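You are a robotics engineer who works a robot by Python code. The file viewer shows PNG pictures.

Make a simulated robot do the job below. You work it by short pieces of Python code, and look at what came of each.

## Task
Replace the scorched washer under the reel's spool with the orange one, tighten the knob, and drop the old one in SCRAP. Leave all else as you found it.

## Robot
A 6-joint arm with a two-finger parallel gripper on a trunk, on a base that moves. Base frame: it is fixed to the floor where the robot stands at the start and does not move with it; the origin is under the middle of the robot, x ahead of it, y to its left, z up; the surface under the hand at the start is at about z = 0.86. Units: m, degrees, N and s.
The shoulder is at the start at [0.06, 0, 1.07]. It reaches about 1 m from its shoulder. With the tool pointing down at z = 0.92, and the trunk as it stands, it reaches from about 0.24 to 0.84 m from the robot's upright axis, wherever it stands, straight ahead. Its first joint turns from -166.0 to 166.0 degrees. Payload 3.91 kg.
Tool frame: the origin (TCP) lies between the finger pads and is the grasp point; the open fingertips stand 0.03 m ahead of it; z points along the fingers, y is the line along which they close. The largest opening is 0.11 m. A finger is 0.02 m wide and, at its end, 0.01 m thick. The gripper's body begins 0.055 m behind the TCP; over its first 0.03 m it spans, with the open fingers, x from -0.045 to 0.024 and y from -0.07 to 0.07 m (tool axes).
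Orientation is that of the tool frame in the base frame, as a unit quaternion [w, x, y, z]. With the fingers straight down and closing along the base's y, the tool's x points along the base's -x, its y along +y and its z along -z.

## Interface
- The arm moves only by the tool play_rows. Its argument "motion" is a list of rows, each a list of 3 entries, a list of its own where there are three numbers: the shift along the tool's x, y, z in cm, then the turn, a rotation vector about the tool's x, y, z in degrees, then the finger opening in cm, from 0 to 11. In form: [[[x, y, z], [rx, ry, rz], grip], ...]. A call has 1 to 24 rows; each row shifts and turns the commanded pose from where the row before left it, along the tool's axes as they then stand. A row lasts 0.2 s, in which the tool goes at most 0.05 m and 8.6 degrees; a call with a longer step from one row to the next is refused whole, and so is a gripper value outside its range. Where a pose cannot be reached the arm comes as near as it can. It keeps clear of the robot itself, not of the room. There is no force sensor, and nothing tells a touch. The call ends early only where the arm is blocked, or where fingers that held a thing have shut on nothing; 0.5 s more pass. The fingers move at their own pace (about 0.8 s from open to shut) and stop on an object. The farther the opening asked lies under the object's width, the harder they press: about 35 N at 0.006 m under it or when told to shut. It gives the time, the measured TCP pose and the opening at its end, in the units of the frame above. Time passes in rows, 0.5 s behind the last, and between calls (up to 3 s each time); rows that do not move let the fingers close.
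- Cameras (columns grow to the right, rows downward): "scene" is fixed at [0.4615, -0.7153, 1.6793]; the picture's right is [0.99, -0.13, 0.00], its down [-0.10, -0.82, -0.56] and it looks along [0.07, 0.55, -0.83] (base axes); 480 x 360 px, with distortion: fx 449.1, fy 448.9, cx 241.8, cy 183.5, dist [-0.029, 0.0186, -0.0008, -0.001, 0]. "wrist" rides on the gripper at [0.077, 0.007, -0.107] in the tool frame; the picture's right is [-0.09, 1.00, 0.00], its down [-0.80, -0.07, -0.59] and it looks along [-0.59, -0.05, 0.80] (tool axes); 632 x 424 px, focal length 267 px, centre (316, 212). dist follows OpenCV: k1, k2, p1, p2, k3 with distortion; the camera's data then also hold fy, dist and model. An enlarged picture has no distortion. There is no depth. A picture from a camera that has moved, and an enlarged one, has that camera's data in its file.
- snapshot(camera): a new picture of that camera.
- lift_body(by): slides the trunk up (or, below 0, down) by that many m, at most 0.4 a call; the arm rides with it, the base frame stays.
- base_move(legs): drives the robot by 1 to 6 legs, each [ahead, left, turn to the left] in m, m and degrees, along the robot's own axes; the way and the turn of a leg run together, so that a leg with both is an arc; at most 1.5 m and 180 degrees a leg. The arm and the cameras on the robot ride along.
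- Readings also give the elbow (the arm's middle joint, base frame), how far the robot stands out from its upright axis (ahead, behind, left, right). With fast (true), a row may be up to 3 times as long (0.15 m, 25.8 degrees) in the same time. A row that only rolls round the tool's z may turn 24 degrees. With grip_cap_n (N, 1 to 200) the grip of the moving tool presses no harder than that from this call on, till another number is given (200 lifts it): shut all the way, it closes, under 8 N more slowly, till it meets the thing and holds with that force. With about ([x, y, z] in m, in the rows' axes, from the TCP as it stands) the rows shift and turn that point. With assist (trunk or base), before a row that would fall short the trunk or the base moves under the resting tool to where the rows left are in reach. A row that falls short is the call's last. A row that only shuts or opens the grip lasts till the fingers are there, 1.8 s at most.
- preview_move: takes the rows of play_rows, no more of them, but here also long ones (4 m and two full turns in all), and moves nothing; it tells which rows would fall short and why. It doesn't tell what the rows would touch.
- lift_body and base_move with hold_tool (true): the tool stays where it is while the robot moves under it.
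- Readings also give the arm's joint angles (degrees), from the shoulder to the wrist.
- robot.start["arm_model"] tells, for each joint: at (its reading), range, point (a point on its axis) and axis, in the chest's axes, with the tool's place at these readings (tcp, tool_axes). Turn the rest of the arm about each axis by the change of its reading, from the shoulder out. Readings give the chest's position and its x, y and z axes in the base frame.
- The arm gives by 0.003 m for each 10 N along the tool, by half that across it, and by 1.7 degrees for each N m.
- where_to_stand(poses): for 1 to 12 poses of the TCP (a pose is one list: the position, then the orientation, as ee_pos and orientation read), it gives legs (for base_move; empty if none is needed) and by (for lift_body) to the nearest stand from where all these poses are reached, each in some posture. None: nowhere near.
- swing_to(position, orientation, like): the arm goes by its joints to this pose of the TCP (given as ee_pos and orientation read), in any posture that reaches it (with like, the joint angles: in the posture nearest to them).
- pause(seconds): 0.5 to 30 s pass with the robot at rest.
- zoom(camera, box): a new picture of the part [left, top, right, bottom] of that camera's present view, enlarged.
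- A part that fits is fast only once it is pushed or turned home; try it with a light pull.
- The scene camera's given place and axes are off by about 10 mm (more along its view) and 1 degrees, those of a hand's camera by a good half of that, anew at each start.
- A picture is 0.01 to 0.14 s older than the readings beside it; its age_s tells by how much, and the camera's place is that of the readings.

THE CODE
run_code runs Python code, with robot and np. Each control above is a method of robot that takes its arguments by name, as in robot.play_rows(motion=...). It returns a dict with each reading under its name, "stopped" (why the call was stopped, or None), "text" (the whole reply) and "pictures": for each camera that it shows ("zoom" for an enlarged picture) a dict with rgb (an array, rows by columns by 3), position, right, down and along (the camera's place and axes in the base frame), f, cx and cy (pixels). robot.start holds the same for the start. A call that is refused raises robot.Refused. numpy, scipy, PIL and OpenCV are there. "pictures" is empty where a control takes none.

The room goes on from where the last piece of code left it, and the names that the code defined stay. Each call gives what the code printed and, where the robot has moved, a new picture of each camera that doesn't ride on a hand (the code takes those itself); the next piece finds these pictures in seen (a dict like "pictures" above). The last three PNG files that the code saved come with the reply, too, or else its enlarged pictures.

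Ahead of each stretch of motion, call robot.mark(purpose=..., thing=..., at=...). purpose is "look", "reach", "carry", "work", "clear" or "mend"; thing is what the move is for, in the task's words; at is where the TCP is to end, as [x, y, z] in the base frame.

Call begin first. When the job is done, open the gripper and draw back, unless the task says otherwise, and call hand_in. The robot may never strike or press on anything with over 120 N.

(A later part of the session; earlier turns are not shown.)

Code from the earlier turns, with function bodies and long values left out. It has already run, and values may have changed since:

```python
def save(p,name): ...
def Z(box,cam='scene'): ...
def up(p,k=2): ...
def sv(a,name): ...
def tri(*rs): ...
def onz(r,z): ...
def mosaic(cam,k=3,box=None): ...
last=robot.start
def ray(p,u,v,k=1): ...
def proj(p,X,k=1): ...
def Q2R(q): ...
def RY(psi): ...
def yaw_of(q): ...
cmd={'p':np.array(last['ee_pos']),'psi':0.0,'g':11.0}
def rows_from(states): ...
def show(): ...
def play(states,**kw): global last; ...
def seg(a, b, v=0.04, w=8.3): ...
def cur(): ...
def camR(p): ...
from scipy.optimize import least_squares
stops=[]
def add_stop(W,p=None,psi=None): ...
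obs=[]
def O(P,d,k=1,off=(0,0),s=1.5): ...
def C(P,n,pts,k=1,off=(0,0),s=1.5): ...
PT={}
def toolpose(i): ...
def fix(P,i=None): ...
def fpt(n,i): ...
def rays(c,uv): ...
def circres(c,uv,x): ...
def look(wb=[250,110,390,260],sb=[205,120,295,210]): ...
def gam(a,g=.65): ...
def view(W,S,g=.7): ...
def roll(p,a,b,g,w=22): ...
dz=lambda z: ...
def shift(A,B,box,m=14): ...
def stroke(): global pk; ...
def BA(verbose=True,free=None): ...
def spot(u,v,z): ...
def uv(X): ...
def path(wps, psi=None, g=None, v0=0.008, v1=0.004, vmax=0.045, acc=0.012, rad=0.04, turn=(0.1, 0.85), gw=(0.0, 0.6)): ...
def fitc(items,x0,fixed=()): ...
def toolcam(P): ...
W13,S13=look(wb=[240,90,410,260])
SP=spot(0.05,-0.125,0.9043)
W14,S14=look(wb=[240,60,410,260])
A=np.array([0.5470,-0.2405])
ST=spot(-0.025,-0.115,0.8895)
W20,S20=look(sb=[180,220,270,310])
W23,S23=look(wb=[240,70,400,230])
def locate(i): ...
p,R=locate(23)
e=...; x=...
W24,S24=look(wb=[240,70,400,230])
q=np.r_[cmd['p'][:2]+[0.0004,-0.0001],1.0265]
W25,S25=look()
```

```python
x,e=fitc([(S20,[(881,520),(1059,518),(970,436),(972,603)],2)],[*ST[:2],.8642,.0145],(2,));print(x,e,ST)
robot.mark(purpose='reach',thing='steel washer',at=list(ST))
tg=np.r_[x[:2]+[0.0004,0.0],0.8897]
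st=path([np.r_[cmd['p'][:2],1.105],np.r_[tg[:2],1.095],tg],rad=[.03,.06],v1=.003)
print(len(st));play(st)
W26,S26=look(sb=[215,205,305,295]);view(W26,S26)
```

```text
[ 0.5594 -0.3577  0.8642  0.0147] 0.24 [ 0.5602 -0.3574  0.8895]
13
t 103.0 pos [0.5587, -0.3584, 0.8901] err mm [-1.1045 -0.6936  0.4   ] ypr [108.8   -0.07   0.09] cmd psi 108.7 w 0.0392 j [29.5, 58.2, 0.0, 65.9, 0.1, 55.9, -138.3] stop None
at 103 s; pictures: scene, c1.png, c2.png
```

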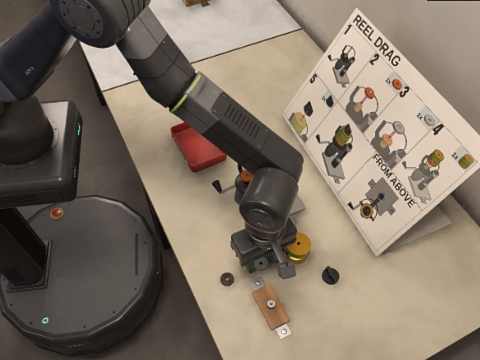

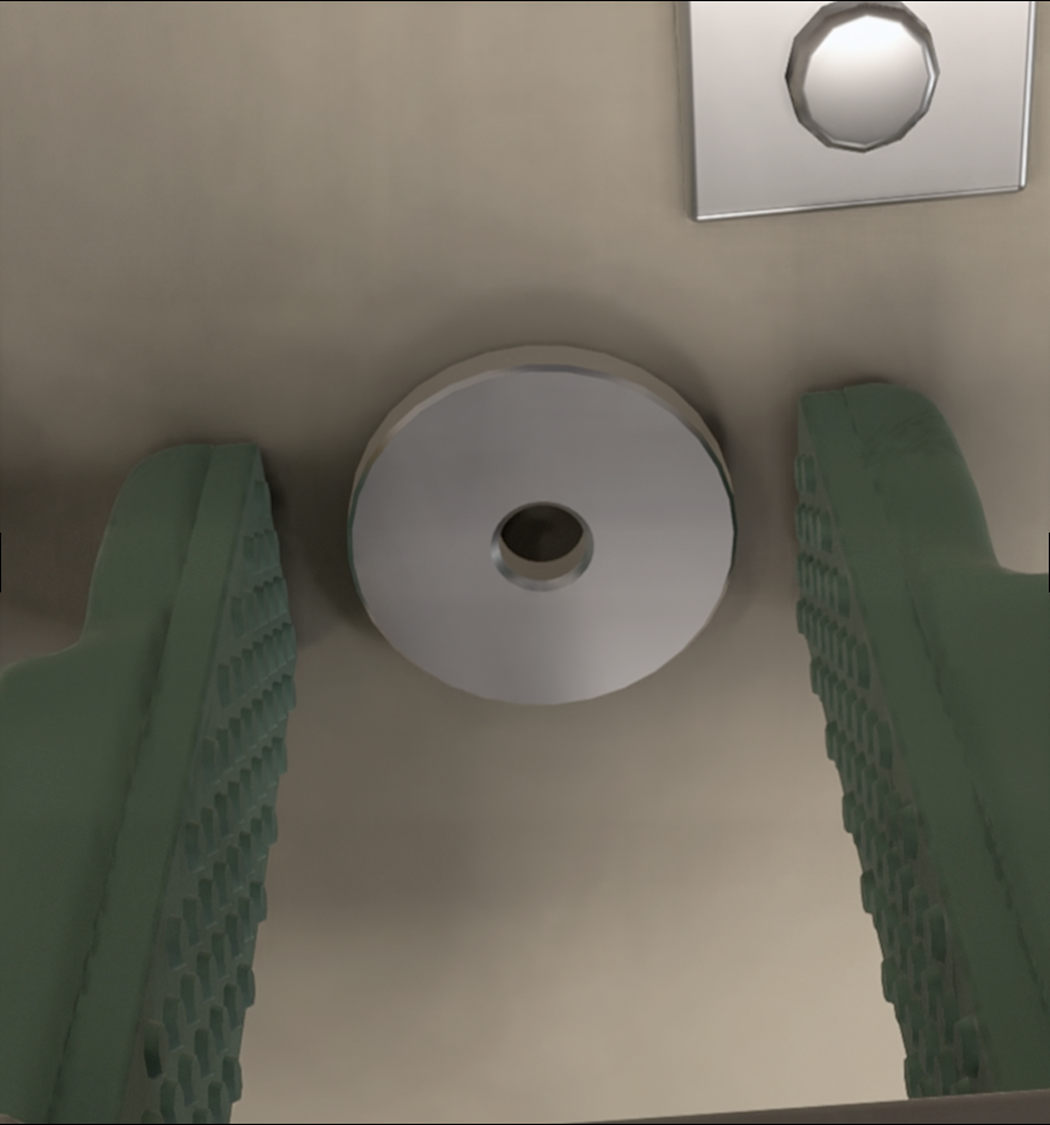

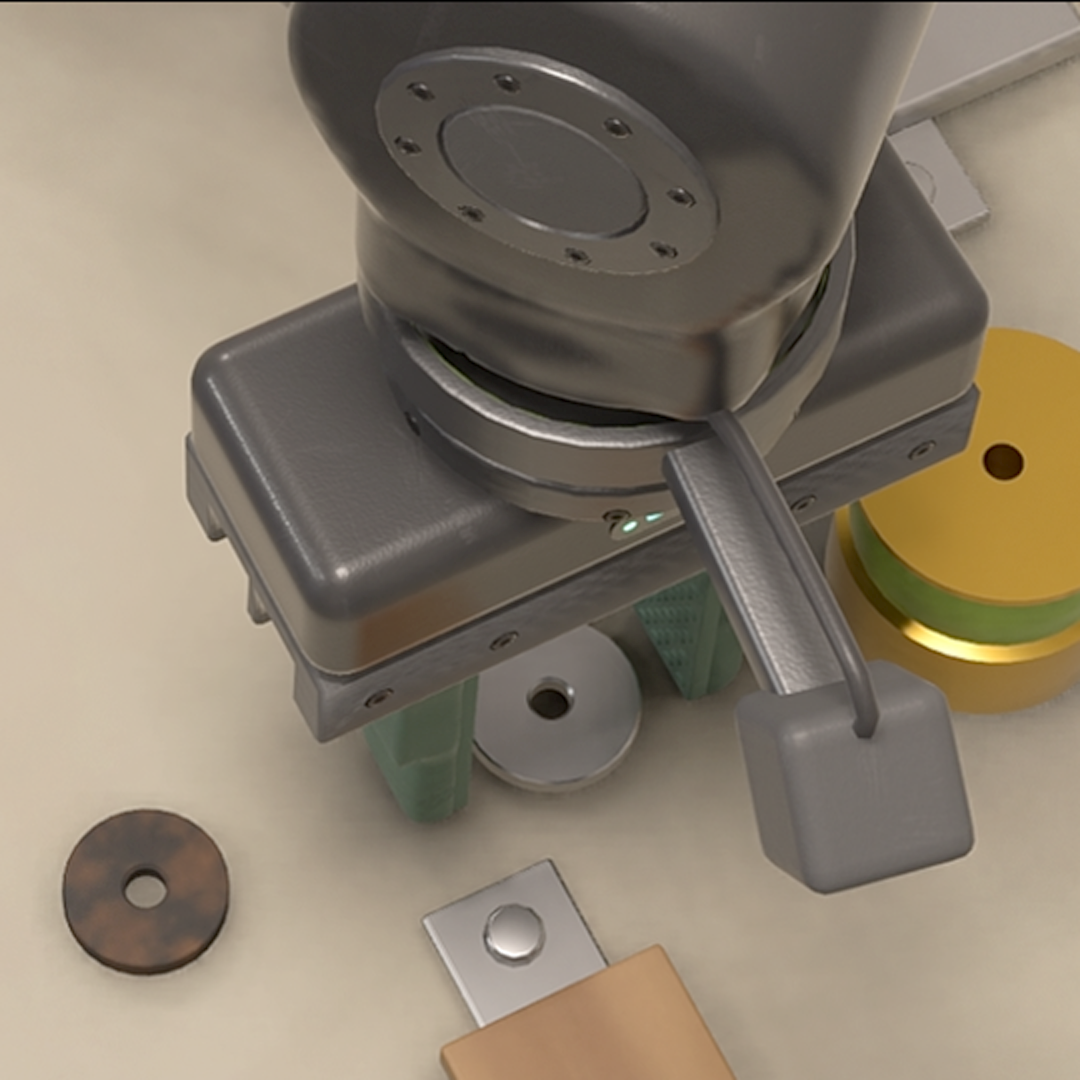

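```python
play([(cmd['p'],108.7,0)])
assert 0.027<last['width']<0.030
robot.mark(purpose='carry',thing='steel washer',at=[*A,1.034])
tg=np.array([0.5466,-0.2399,1.0760])
st=path([np.r_[cmd['p'][:2],1.10],np.r_[tg[:2],1.105],tg],rad=[.06,.022],v0=.004,v1=.003,acc=.009)
print(len(st));play(st)
W27,S27=look(wb=[240,70,400,230]);view(W27,S27)
```

```text
t 104.7 pos [0.5588, -0.3582, 0.8901] err mm [-1.0045 -0.4936  0.4   ] ypr [108.8   -0.07   0.09] cmd psi 108.7 w 0.0281 j [29.4, 58.2, 0.0, 65.8, 0.0, 56.0, -138.3] stop None
13
t 107.7 pos [0.5472, -0.2397, 1.0768] err mm [0.6 0.2 0.8] ypr [108.8   0.   -0. ] cmd psi 108.7 w 0.0281 j [19.3, 36.1, 0.0, 72.7, 0.0, 71.2, -128.2] stop None
at 108 s; pictures: scene, c1.png, c2.png
```

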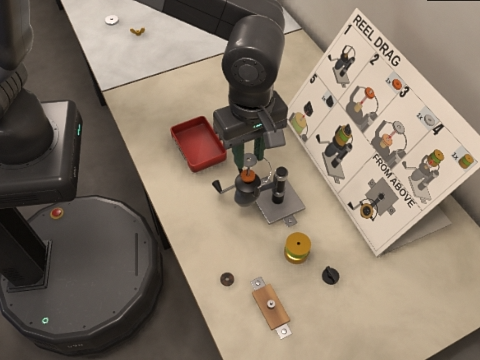

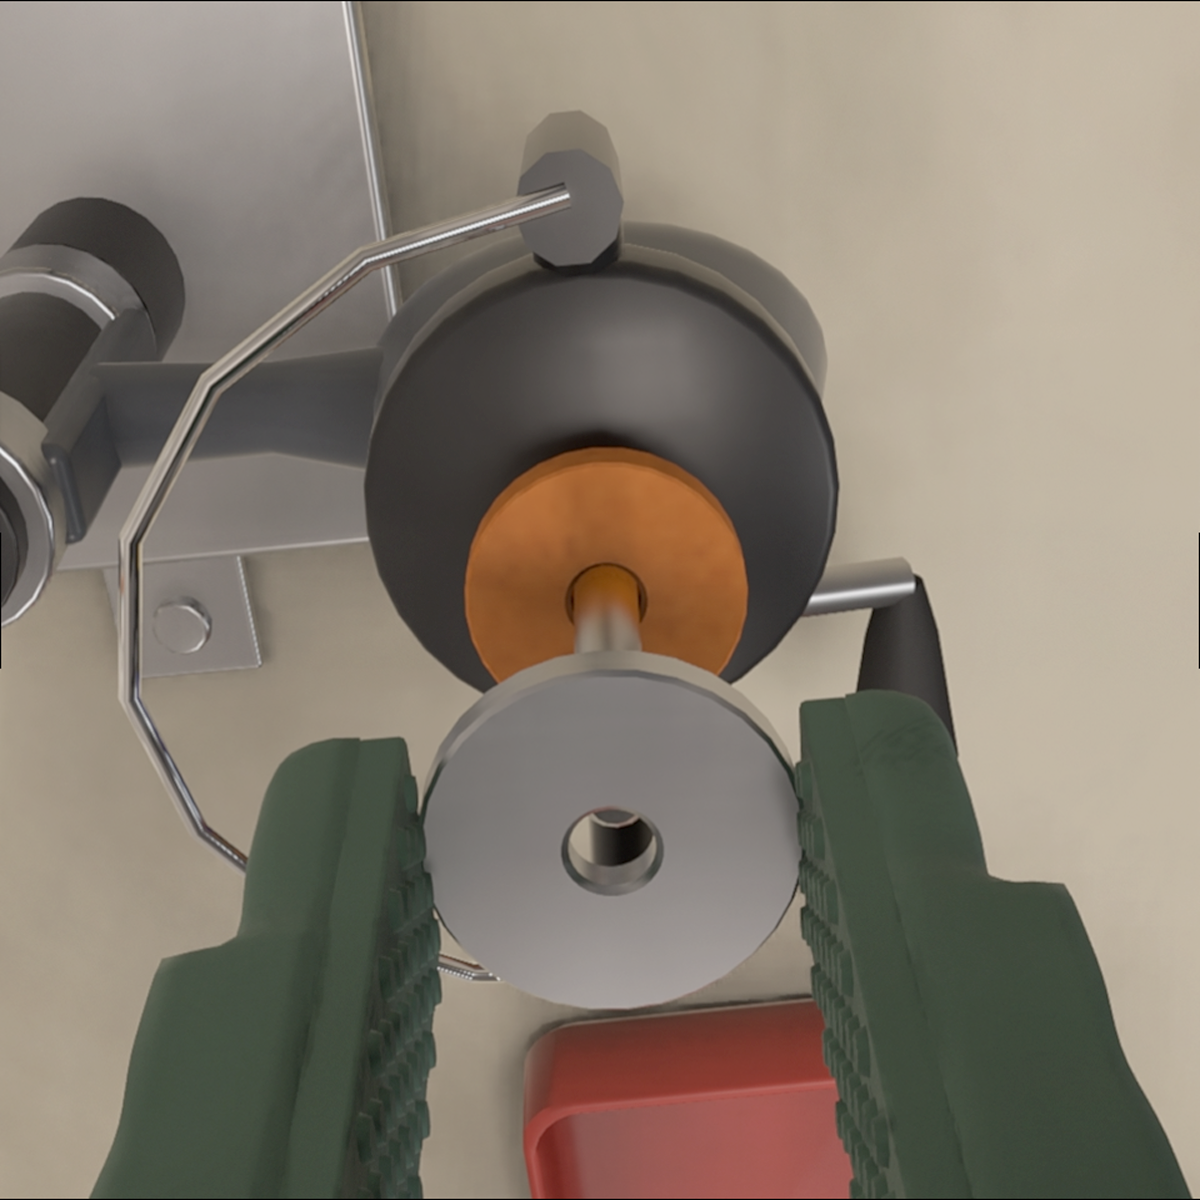

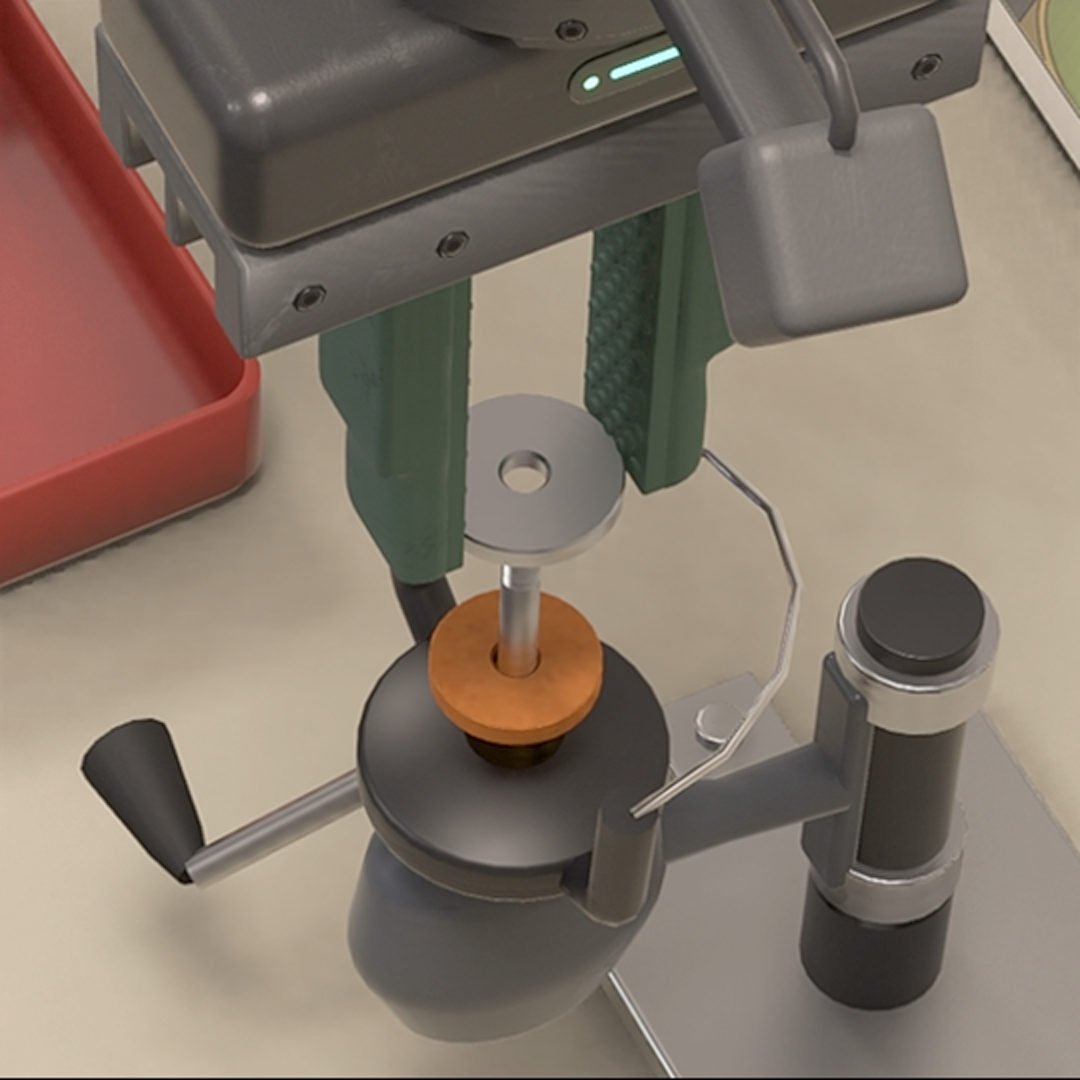

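```python
O(W27,{'b8':(568,194),'b7':(364,257),'b6':(208,380),'b5':(130,542),'b4':(129,698),'b3':(199,829),'sA':(181,626)},k=1.25,s=2.5)
O(S27,{'T0':(310,297),'T1':(452,244),'T4':(571,31),'T5':(927,66)},k=2,s=1)
p,R=locate(27)
h,e=tri(ray(fix(W27),612,851,1.25),ray(fix(S27),524.5,471,2));print(h,e,R.inv().apply(h-p),PT['tip'])
d=np.r_[PT['tip'][:2]-h[:2],0];print(d)
assert np.linalg.norm(d)<.001
q=cmd['p']+d
fin=q-dz(h[2]-1.0086)
play([(q-dz(z),108.7,0) for z in (.001,.003,.006,.010,.016,.024,.032,.038)]+[(fin+dz(.001),108.7,0),(fin,108.7,0)])
W28,S28=look();view(W28,S28)
```

```text
stop 27 [ 0.5473 -0.2398  1.0772] [0.7 0.1 1.2] [0.07 0.07 0.14] max res 0.9
[ 0.5471 -0.2393  1.0499] [0.0001, 0.0001] [-0.0005 -0.      0.0273] [ 0.5469 -0.2405  1.044 ]
[-0.0002 -0.0012  0.    ]
Traceback (most recent call last):
  File "code45", line 7, in <module>
    assert np.linalg.norm(d)<.001
           ^^^^^^^^^^^^^^^^^^^^^^
AssertionError
at 108 s; pictures: none, as the robot has not moved
```

```python
q=cmd['p']+[-0.0002,-0.0009,0]
play([(q-dz(z),108.7,0) for z in (.0005,.002,.004,.006,.008)])
W28,S28=look();view(W28,S28)
```

```text
t 109.3 pos [0.5471, -0.2408, 1.0692] err mm [0.7 0.  1.2] ypr [108.8   -0.09  -0.07] cmd psi 108.7 w 0.0281 j [19.4, 36.6, 0.0, 73.5, 0.0, 69.9, -128.3] stop None
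at 109 s; pictures: scene, c1.png, c2.png
```

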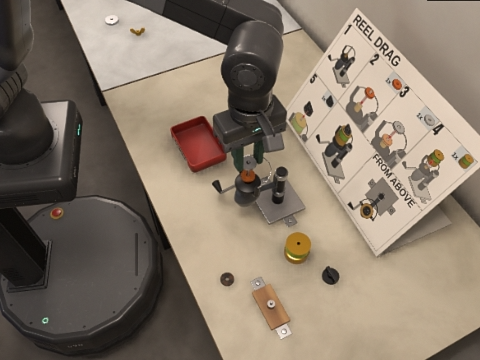

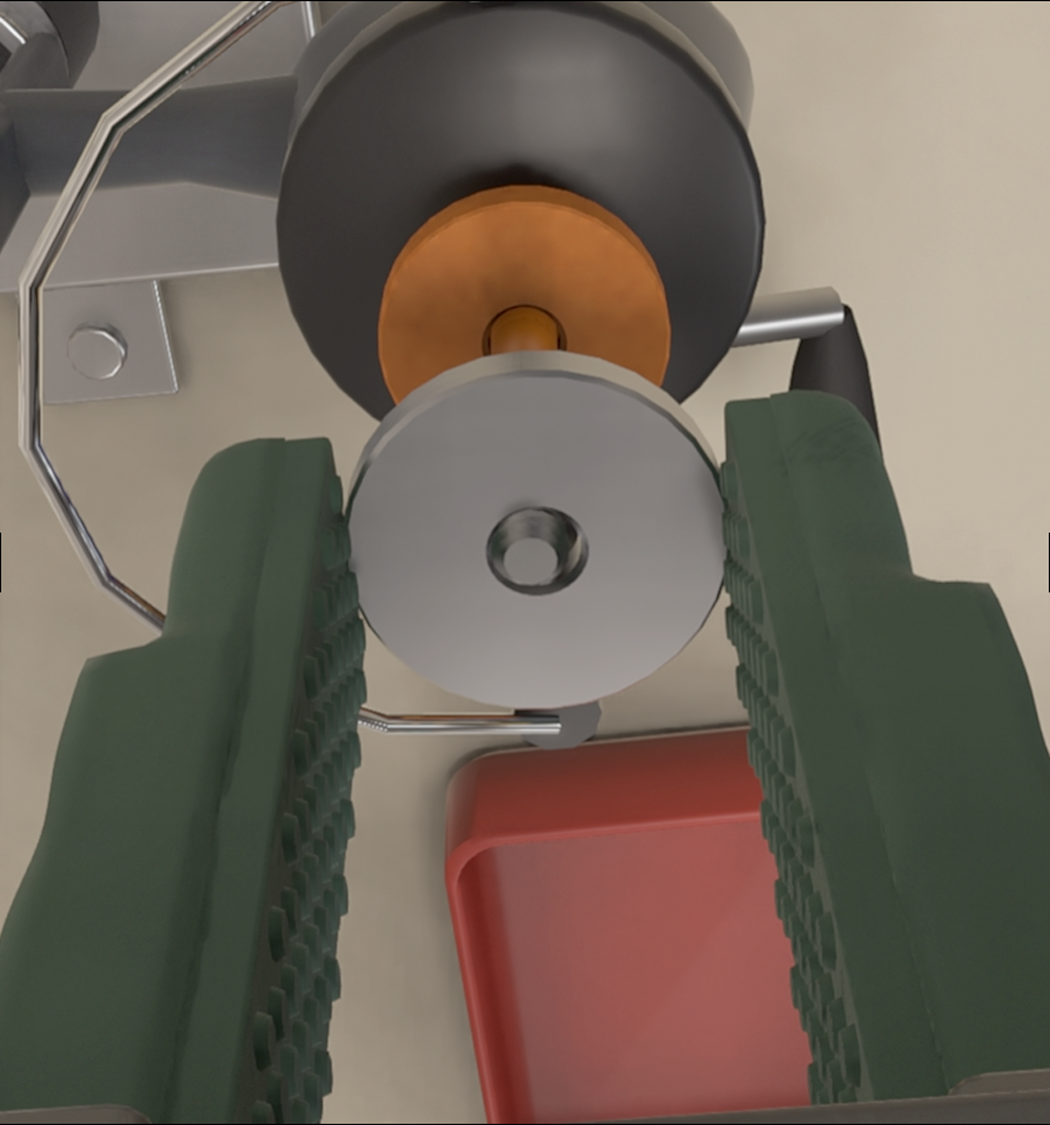

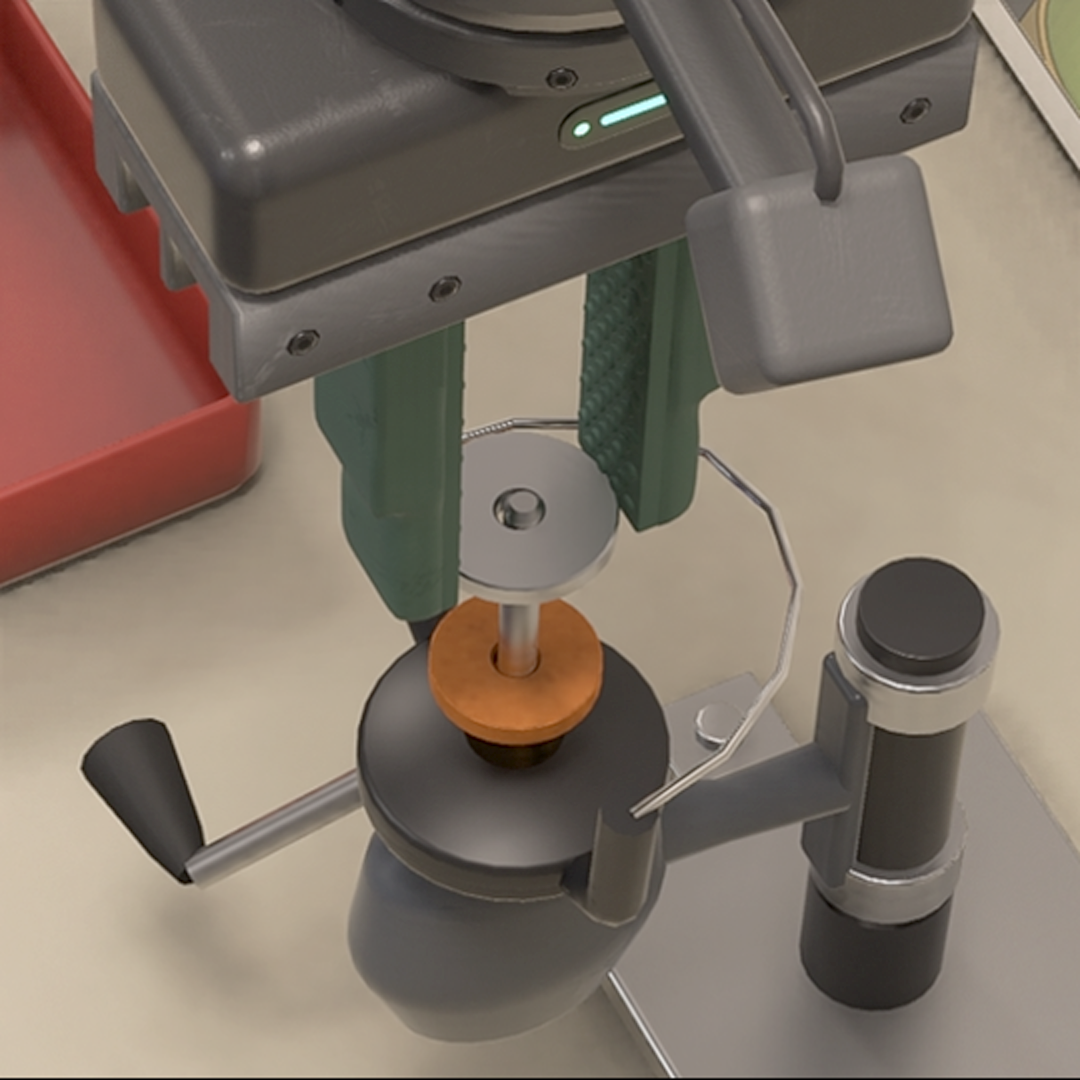

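```python
q=np.r_[cmd['p'][:2]+[0.0005,0.0002],1.0343]
play(path([q],v0=.004,v1=.002,vmax=.010,acc=.004))
robot.mark(purpose='clear',thing='steel washer',at=[*A,1.09])
play([(q,108.7,4.0)])
W29,S29=look();sv(gam(up(S29,2),.7),'c3.png')
xs=onz(ray(fix(S26),1003,461,2),0.9024);print(xs,SP)
robot.mark(purpose='reach',thing='spool',at=list(SP))
tg=np.r_[xs[:2]+[0.0003,0.0],0.9043]
st=path([np.r_[cmd['p'][:2],1.105],np.r_[tg[:2],1.095],tg],g=6.4,gw=(.25,.55),rad=[.03,.06],v1=.003)
print(len(st));play(st,grip_cap_n=200)
W30,S30=look(wb=[240,90,410,260],sb=[255,200,345,290]);view(W30,S30)
```

```text
t 110.8 pos [0.5472, -0.2403, 1.0353] err mm [0.3 0.3 1. ] ypr [108.8   -0.03  -0.16] cmd psi 108.7 w 0.0281 j [19.3, 38.9, 0.0, 75.6, -0.1, 65.5, -128.2] stop None
t 111.6 pos [0.5468, -0.2402, 1.0355] err mm [-0.1  0.4  1.2] ypr [108.8   0.   -0. ] cmd psi 108.7 w 0.0403 j [19.4, 38.9, 0.0, 75.6, 0.0, 65.5, -128.2] stop None
[ 0.6339 -0.3427  0.9024] [ 0.6343 -0.3429  0.9043]
13
t 114.7 pos [0.6338, -0.3438, 0.9052] err mm [-0.3553 -1.0995  0.9   ] ypr [108.8   0.   -0. ] cmd psi 108.7 w 0.0622 j [25.3, 62.8, 0.0, 52.5, 0.0, 64.7, -134.1] stop None
at 115 s; pictures: scene, c3.png, c1.png, c2.png
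```

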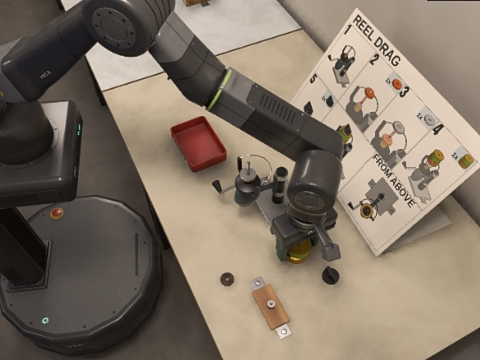

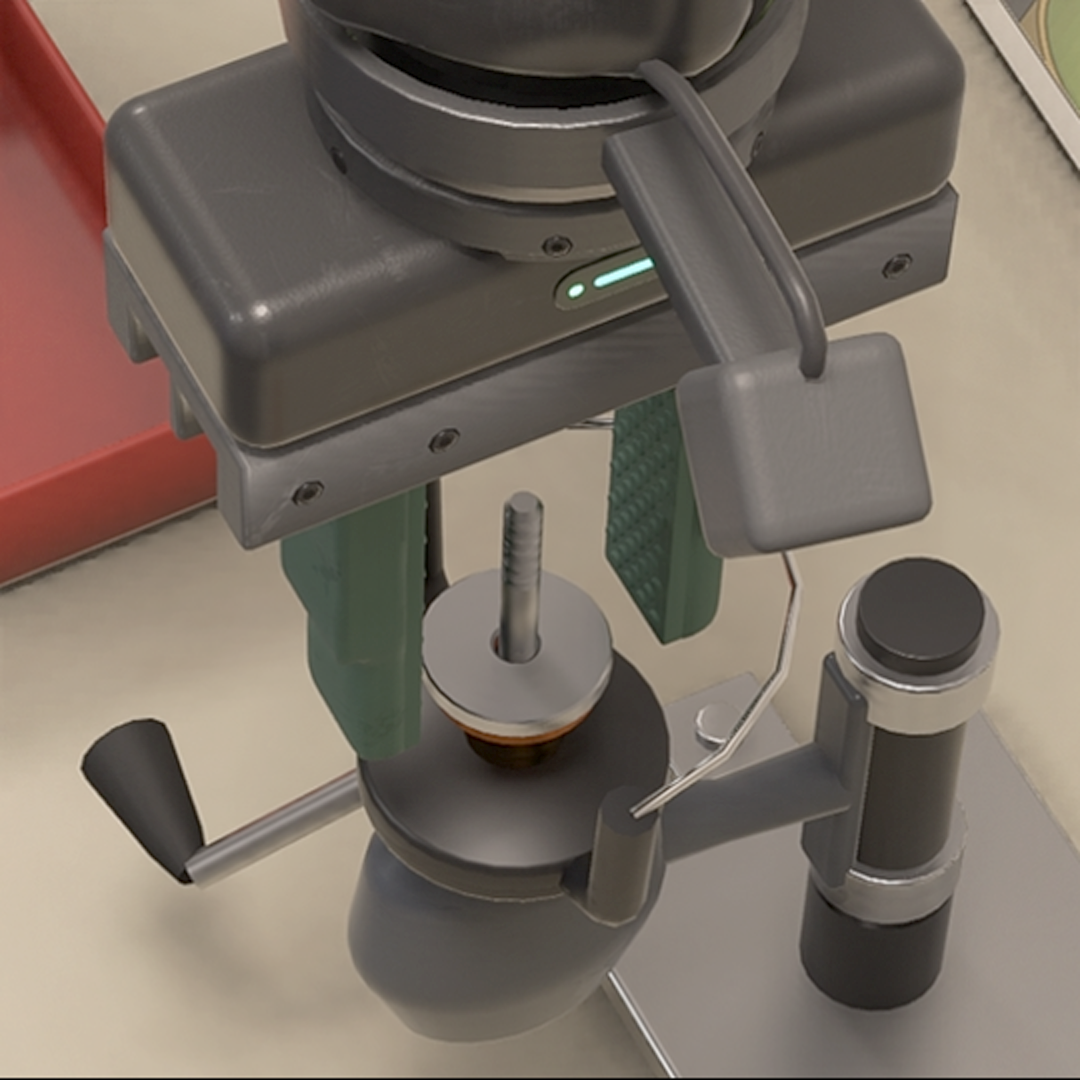

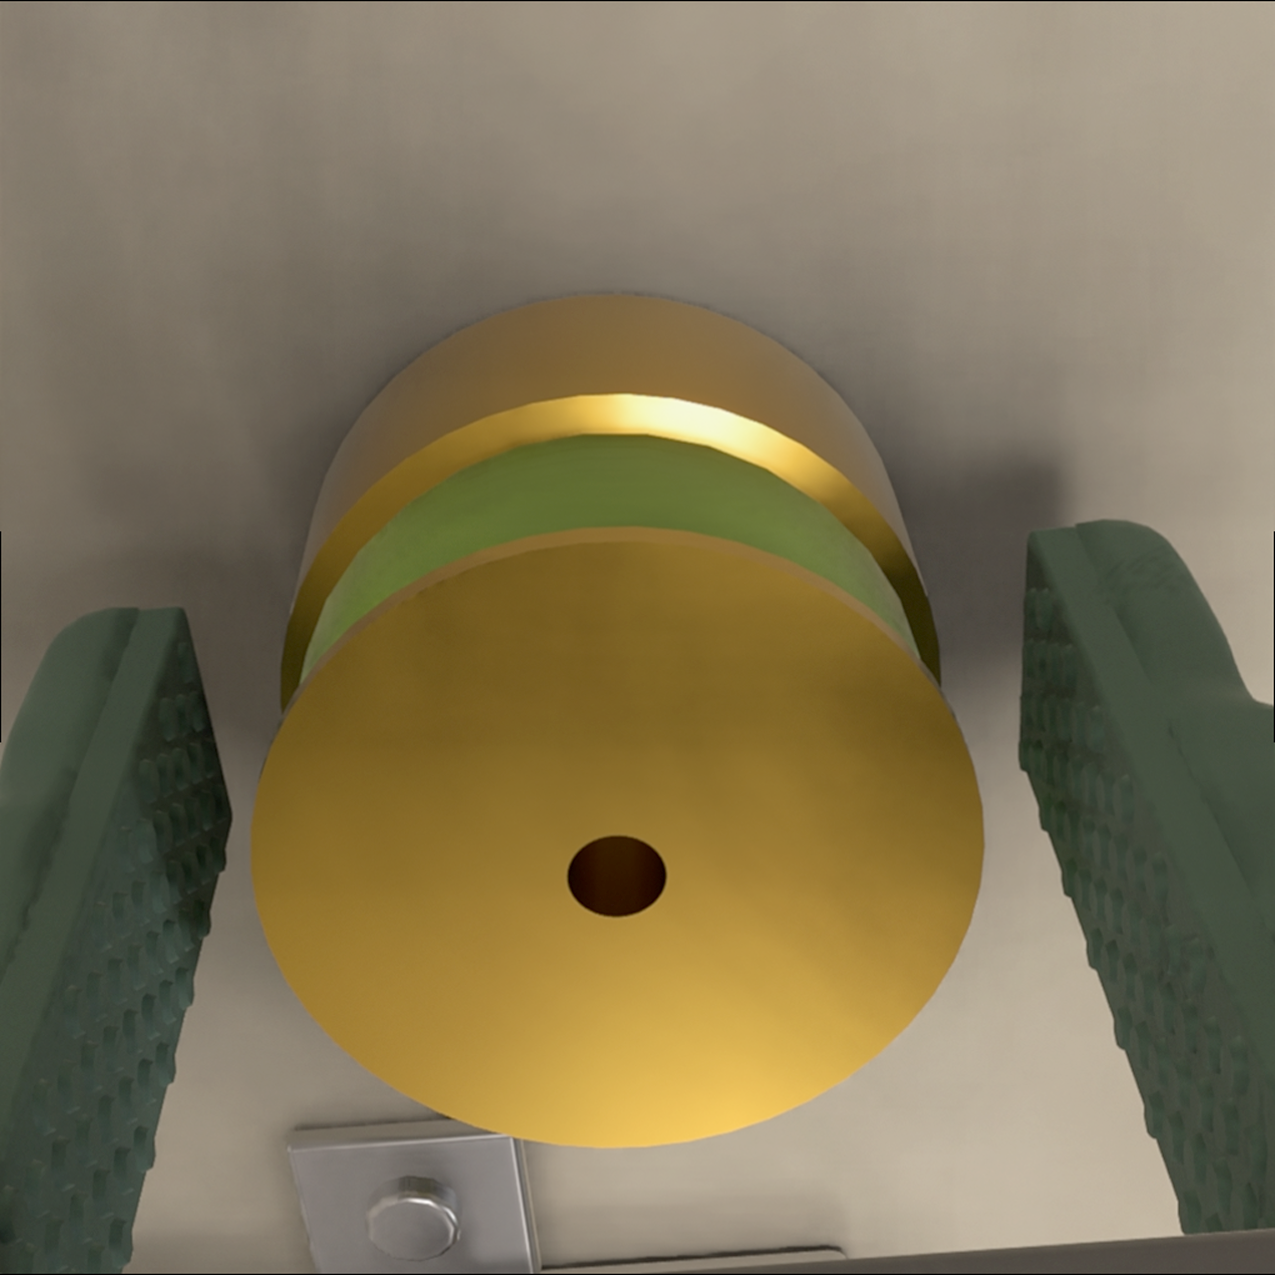

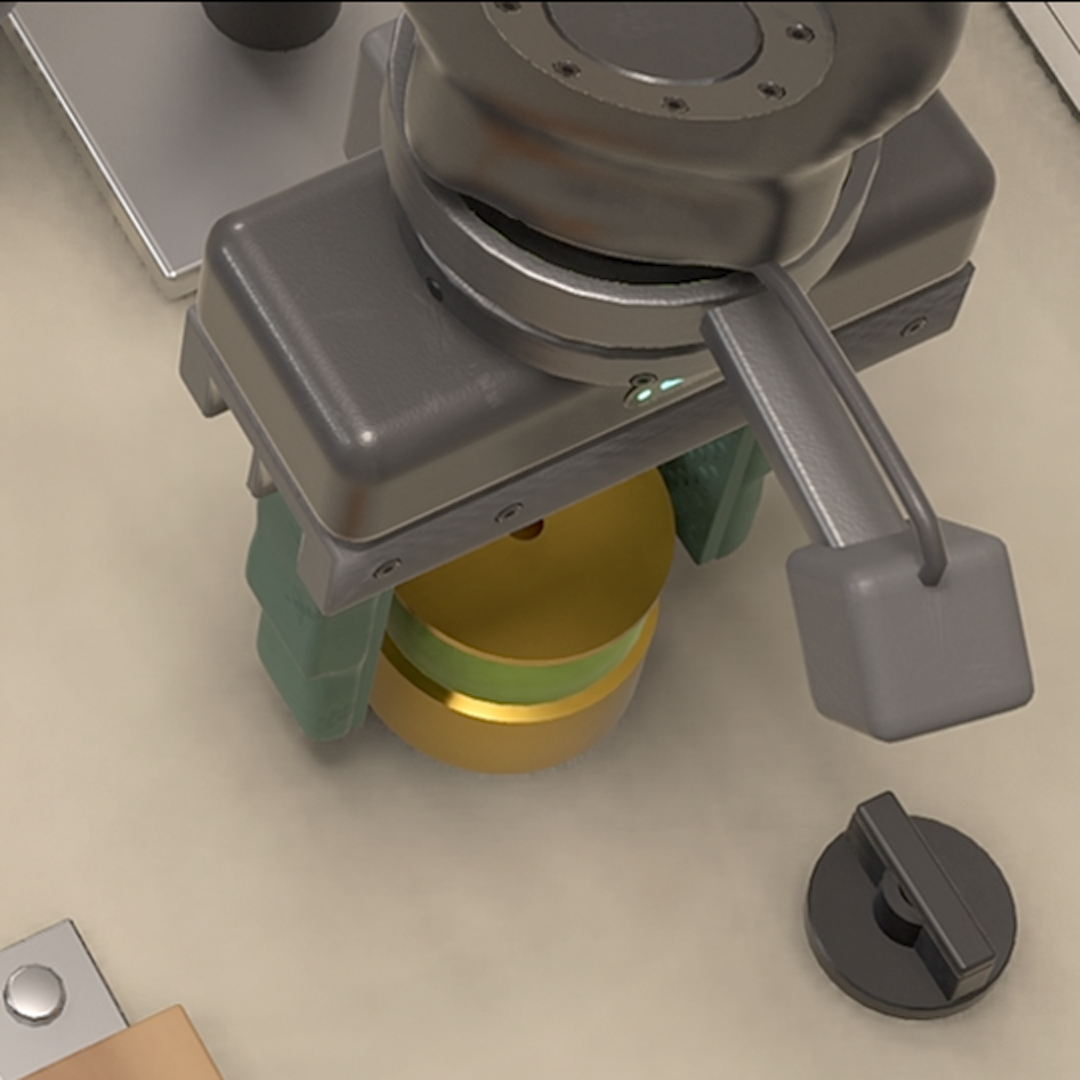

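```python
play([(cmd['p'],108.7,0)])
assert 0.045<last['width']<0.050
robot.mark(purpose='carry',thing='spool',at=[*A,1.035])
tg=np.array([0.5468,-0.2410,1.0735])
st=path([np.r_[cmd['p'][:2],1.118],np.r_[tg[:2],1.122],tg],rad=[.06,.024],v0=.005,v1=.003,acc=.009)
print(len(st));play(st)
W31,S31=look(wb=[240,60,410,260]);view(W31,S31)
```

```text
t 115.9 pos [0.6338, -0.344, 0.9047] err mm [-0.3553 -1.2995  0.4   ] ypr [108.81  -0.2    0.28] cmd psi 108.7 w 0.0478 j [25.4, 62.8, 0.0, 52.6, 0.3, 64.5, -134.3] stop None
14
t 119.1 pos [0.549, -0.2406, 1.0739] err mm [2.2 0.4 0.4] ypr [108.8    0.28   0.2 ] cmd psi 108.7 w 0.0478 j [19.4, 36.5, 0.0, 72.8, 0.1, 70.9, -128.2] stop None
at 119 s; pictures: scene, c1.png, c2.png
```

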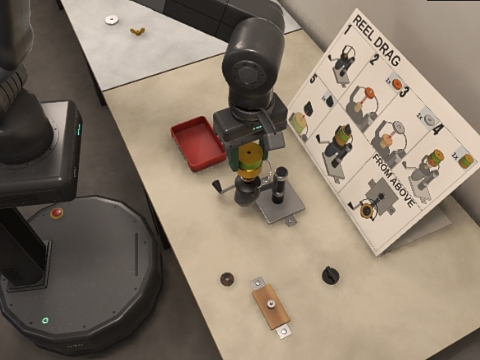

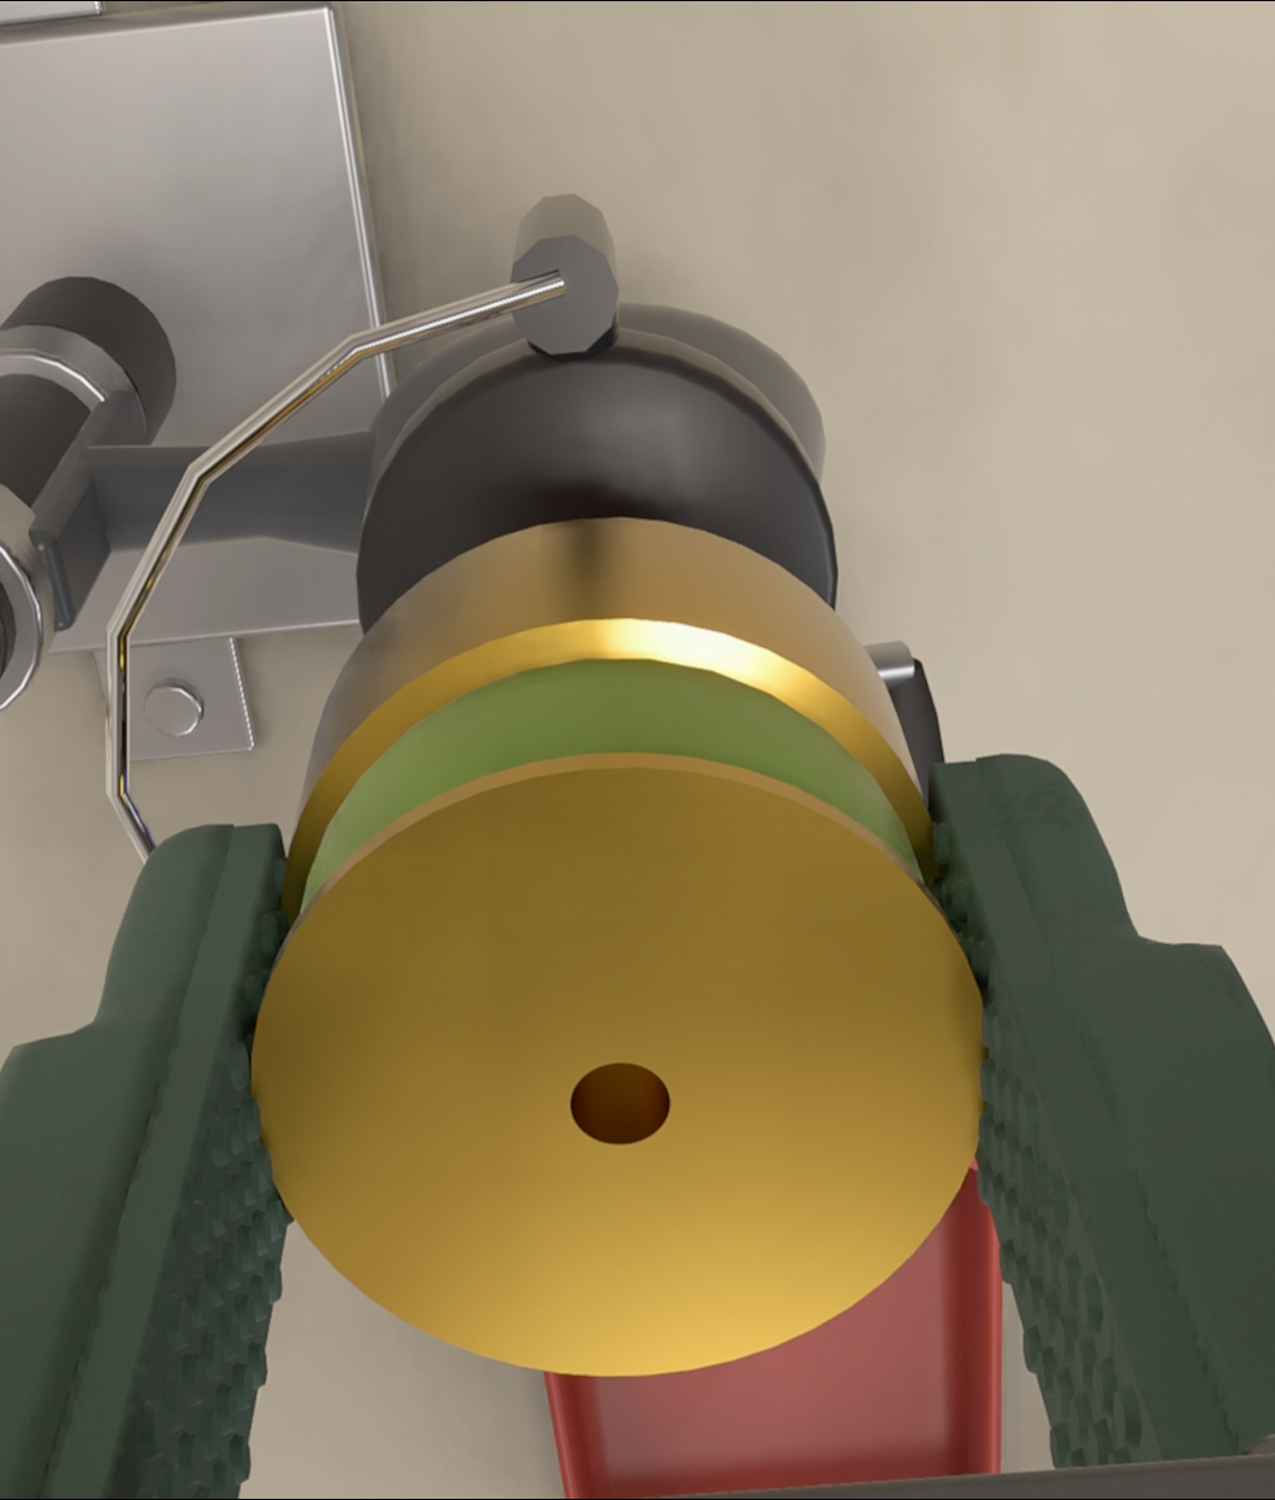

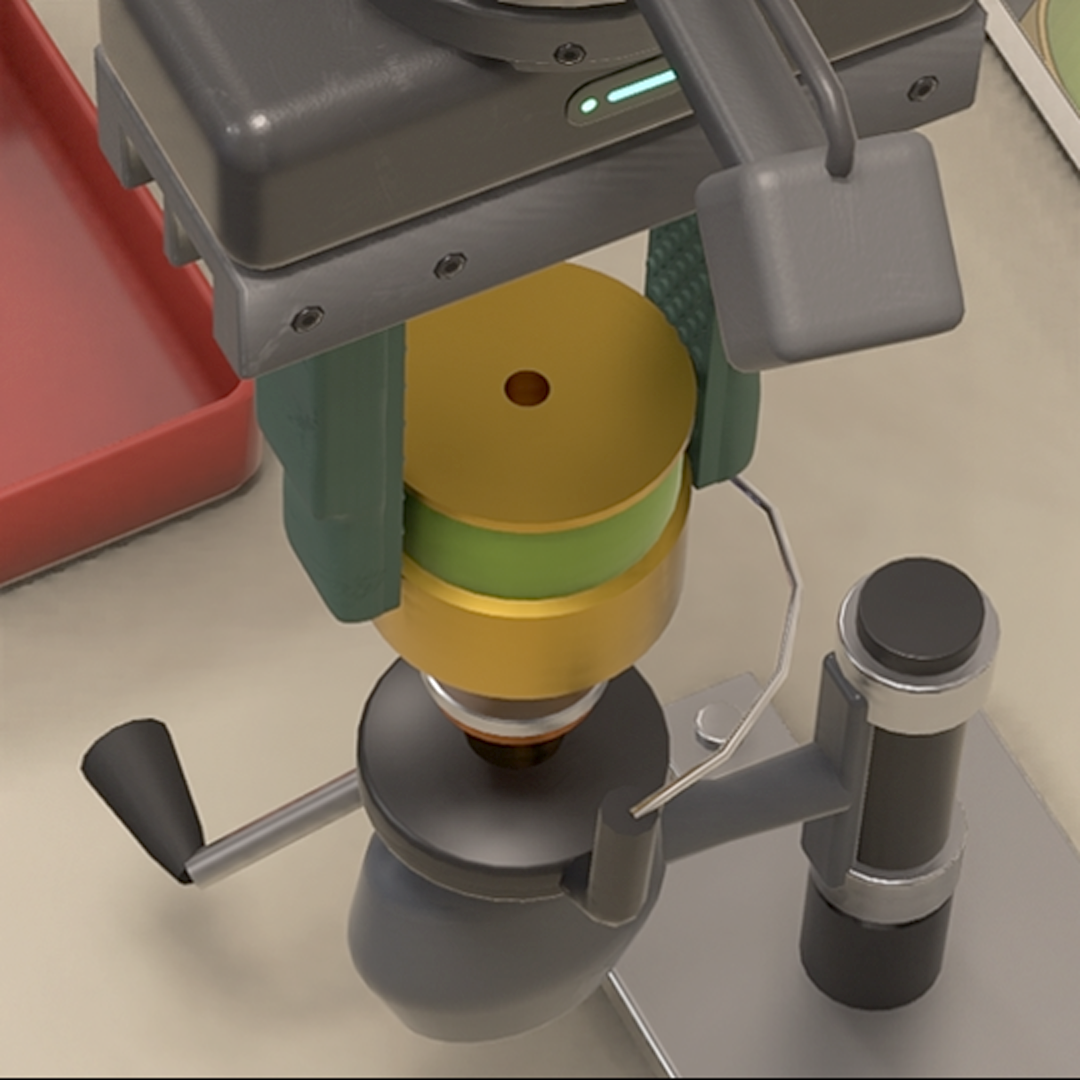

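```python
O(W31,{'b8':(562,282),'b7':(353,346),'b6':(197,473),'b5':(119,638),'b4':(118,794),'sA':(173,710)},k=1.25,s=2.5)
O(S31,{'T0':(308,319),'T1':(450,266),'T4':(569,53),'T5':(923,89)},k=2,s=1)
p,R=locate(31)
h,e=tri(ray(fix(W31),620,1103.5,1.25),ray(fix(S31),527,388,2));print(h,e,R.inv().apply(h-p))
h14,e=tri(ray(fix(W14),616,1096,1.25),ray(fix(S14),532.5,276,2));p14,R14=toolpose(14);print('ref',h14,e,R14.inv().apply(h14-p14))
h13,e=tri(ray(fix(W13),616,871,1.25),ray(fix(S13),522,551,2));p13,R13=toolpose(13);print('ref13',h13,e,R13.inv().apply(h13-p13))
print('skirt bottom',fitc([(W31,[(620,517),(450,564),(780,565)],1.25),(S31,[(525,699),(420,672),(630,668)],2)],[*A,1.03,.025]))
print('ref',fitc([(W14,[(612,514),(450,559),(780,559)],1.25),(S14,[(530,599),(420,571),(630,572)],2)],[*A,1.056,.025]))
```

```text
stop 31 [ 0.5469 -0.2404  1.0737] [0.1 0.6 0.2] [0.2  0.17 0.1 ] max res 3.0
[ 0.5468 -0.24    1.0706] [0.0001, 0.0001] [-0.0004  0.      0.0032]
ref [ 0.5466 -0.2416  1.0979] [0.0002, 0.0002] [-0.     -0.0002  0.0034]
ref13 [ 0.5469 -0.2409  1.0322] [0.0001, 0.0001] [-0.0003 -0.0002  0.0038]
skirt bottom (array([ 0.5467, -0.241 ,  1.0281,  0.0244]), 0.51)
ref (array([ 0.5461, -0.2422,  1.0563,  0.025 ]), 0.32)
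at 119 s; pictures: none, as the robot has not moved
```

```python
q=cmd['p']+[0.0001,-0.0001,0]
play([(q-dz(z),108.7,0) for z in (.002,.004,.006,.008,.010)])
assert last['ee_pos'][2]-cmd['p'][2]<0.0035
fin=q-dz(h[2]-1.0322+0.0012)
play(path([fin],v0=.004,v1=.002,vmax=.008,acc=.004))
W32,S32=look(wb=[240,90,410,260]);view(W32,S32)
```

```text
t 120.5 pos [0.5465, -0.2406, 1.0654] err mm [-0.4  0.5  1.9] ypr [108.8    0.28   0.2 ] cmd psi 108.7 w 0.0478 j [19.4, 37.1, 0.0, 73.5, 0.1, 69.6, -128.2] stop None
t 121.7 pos [0.5469, -0.2411, 1.0349] err mm [ 0.     -0.      0.9928] ypr [108.8    0.28   0.2 ] cmd psi 108.7 w 0.0478 j [19.4, 39.0, 0.0, 75.5, 0.1, 65.7, -128.3] stop None
at 122 s; pictures: scene, c1.png, c2.png
```

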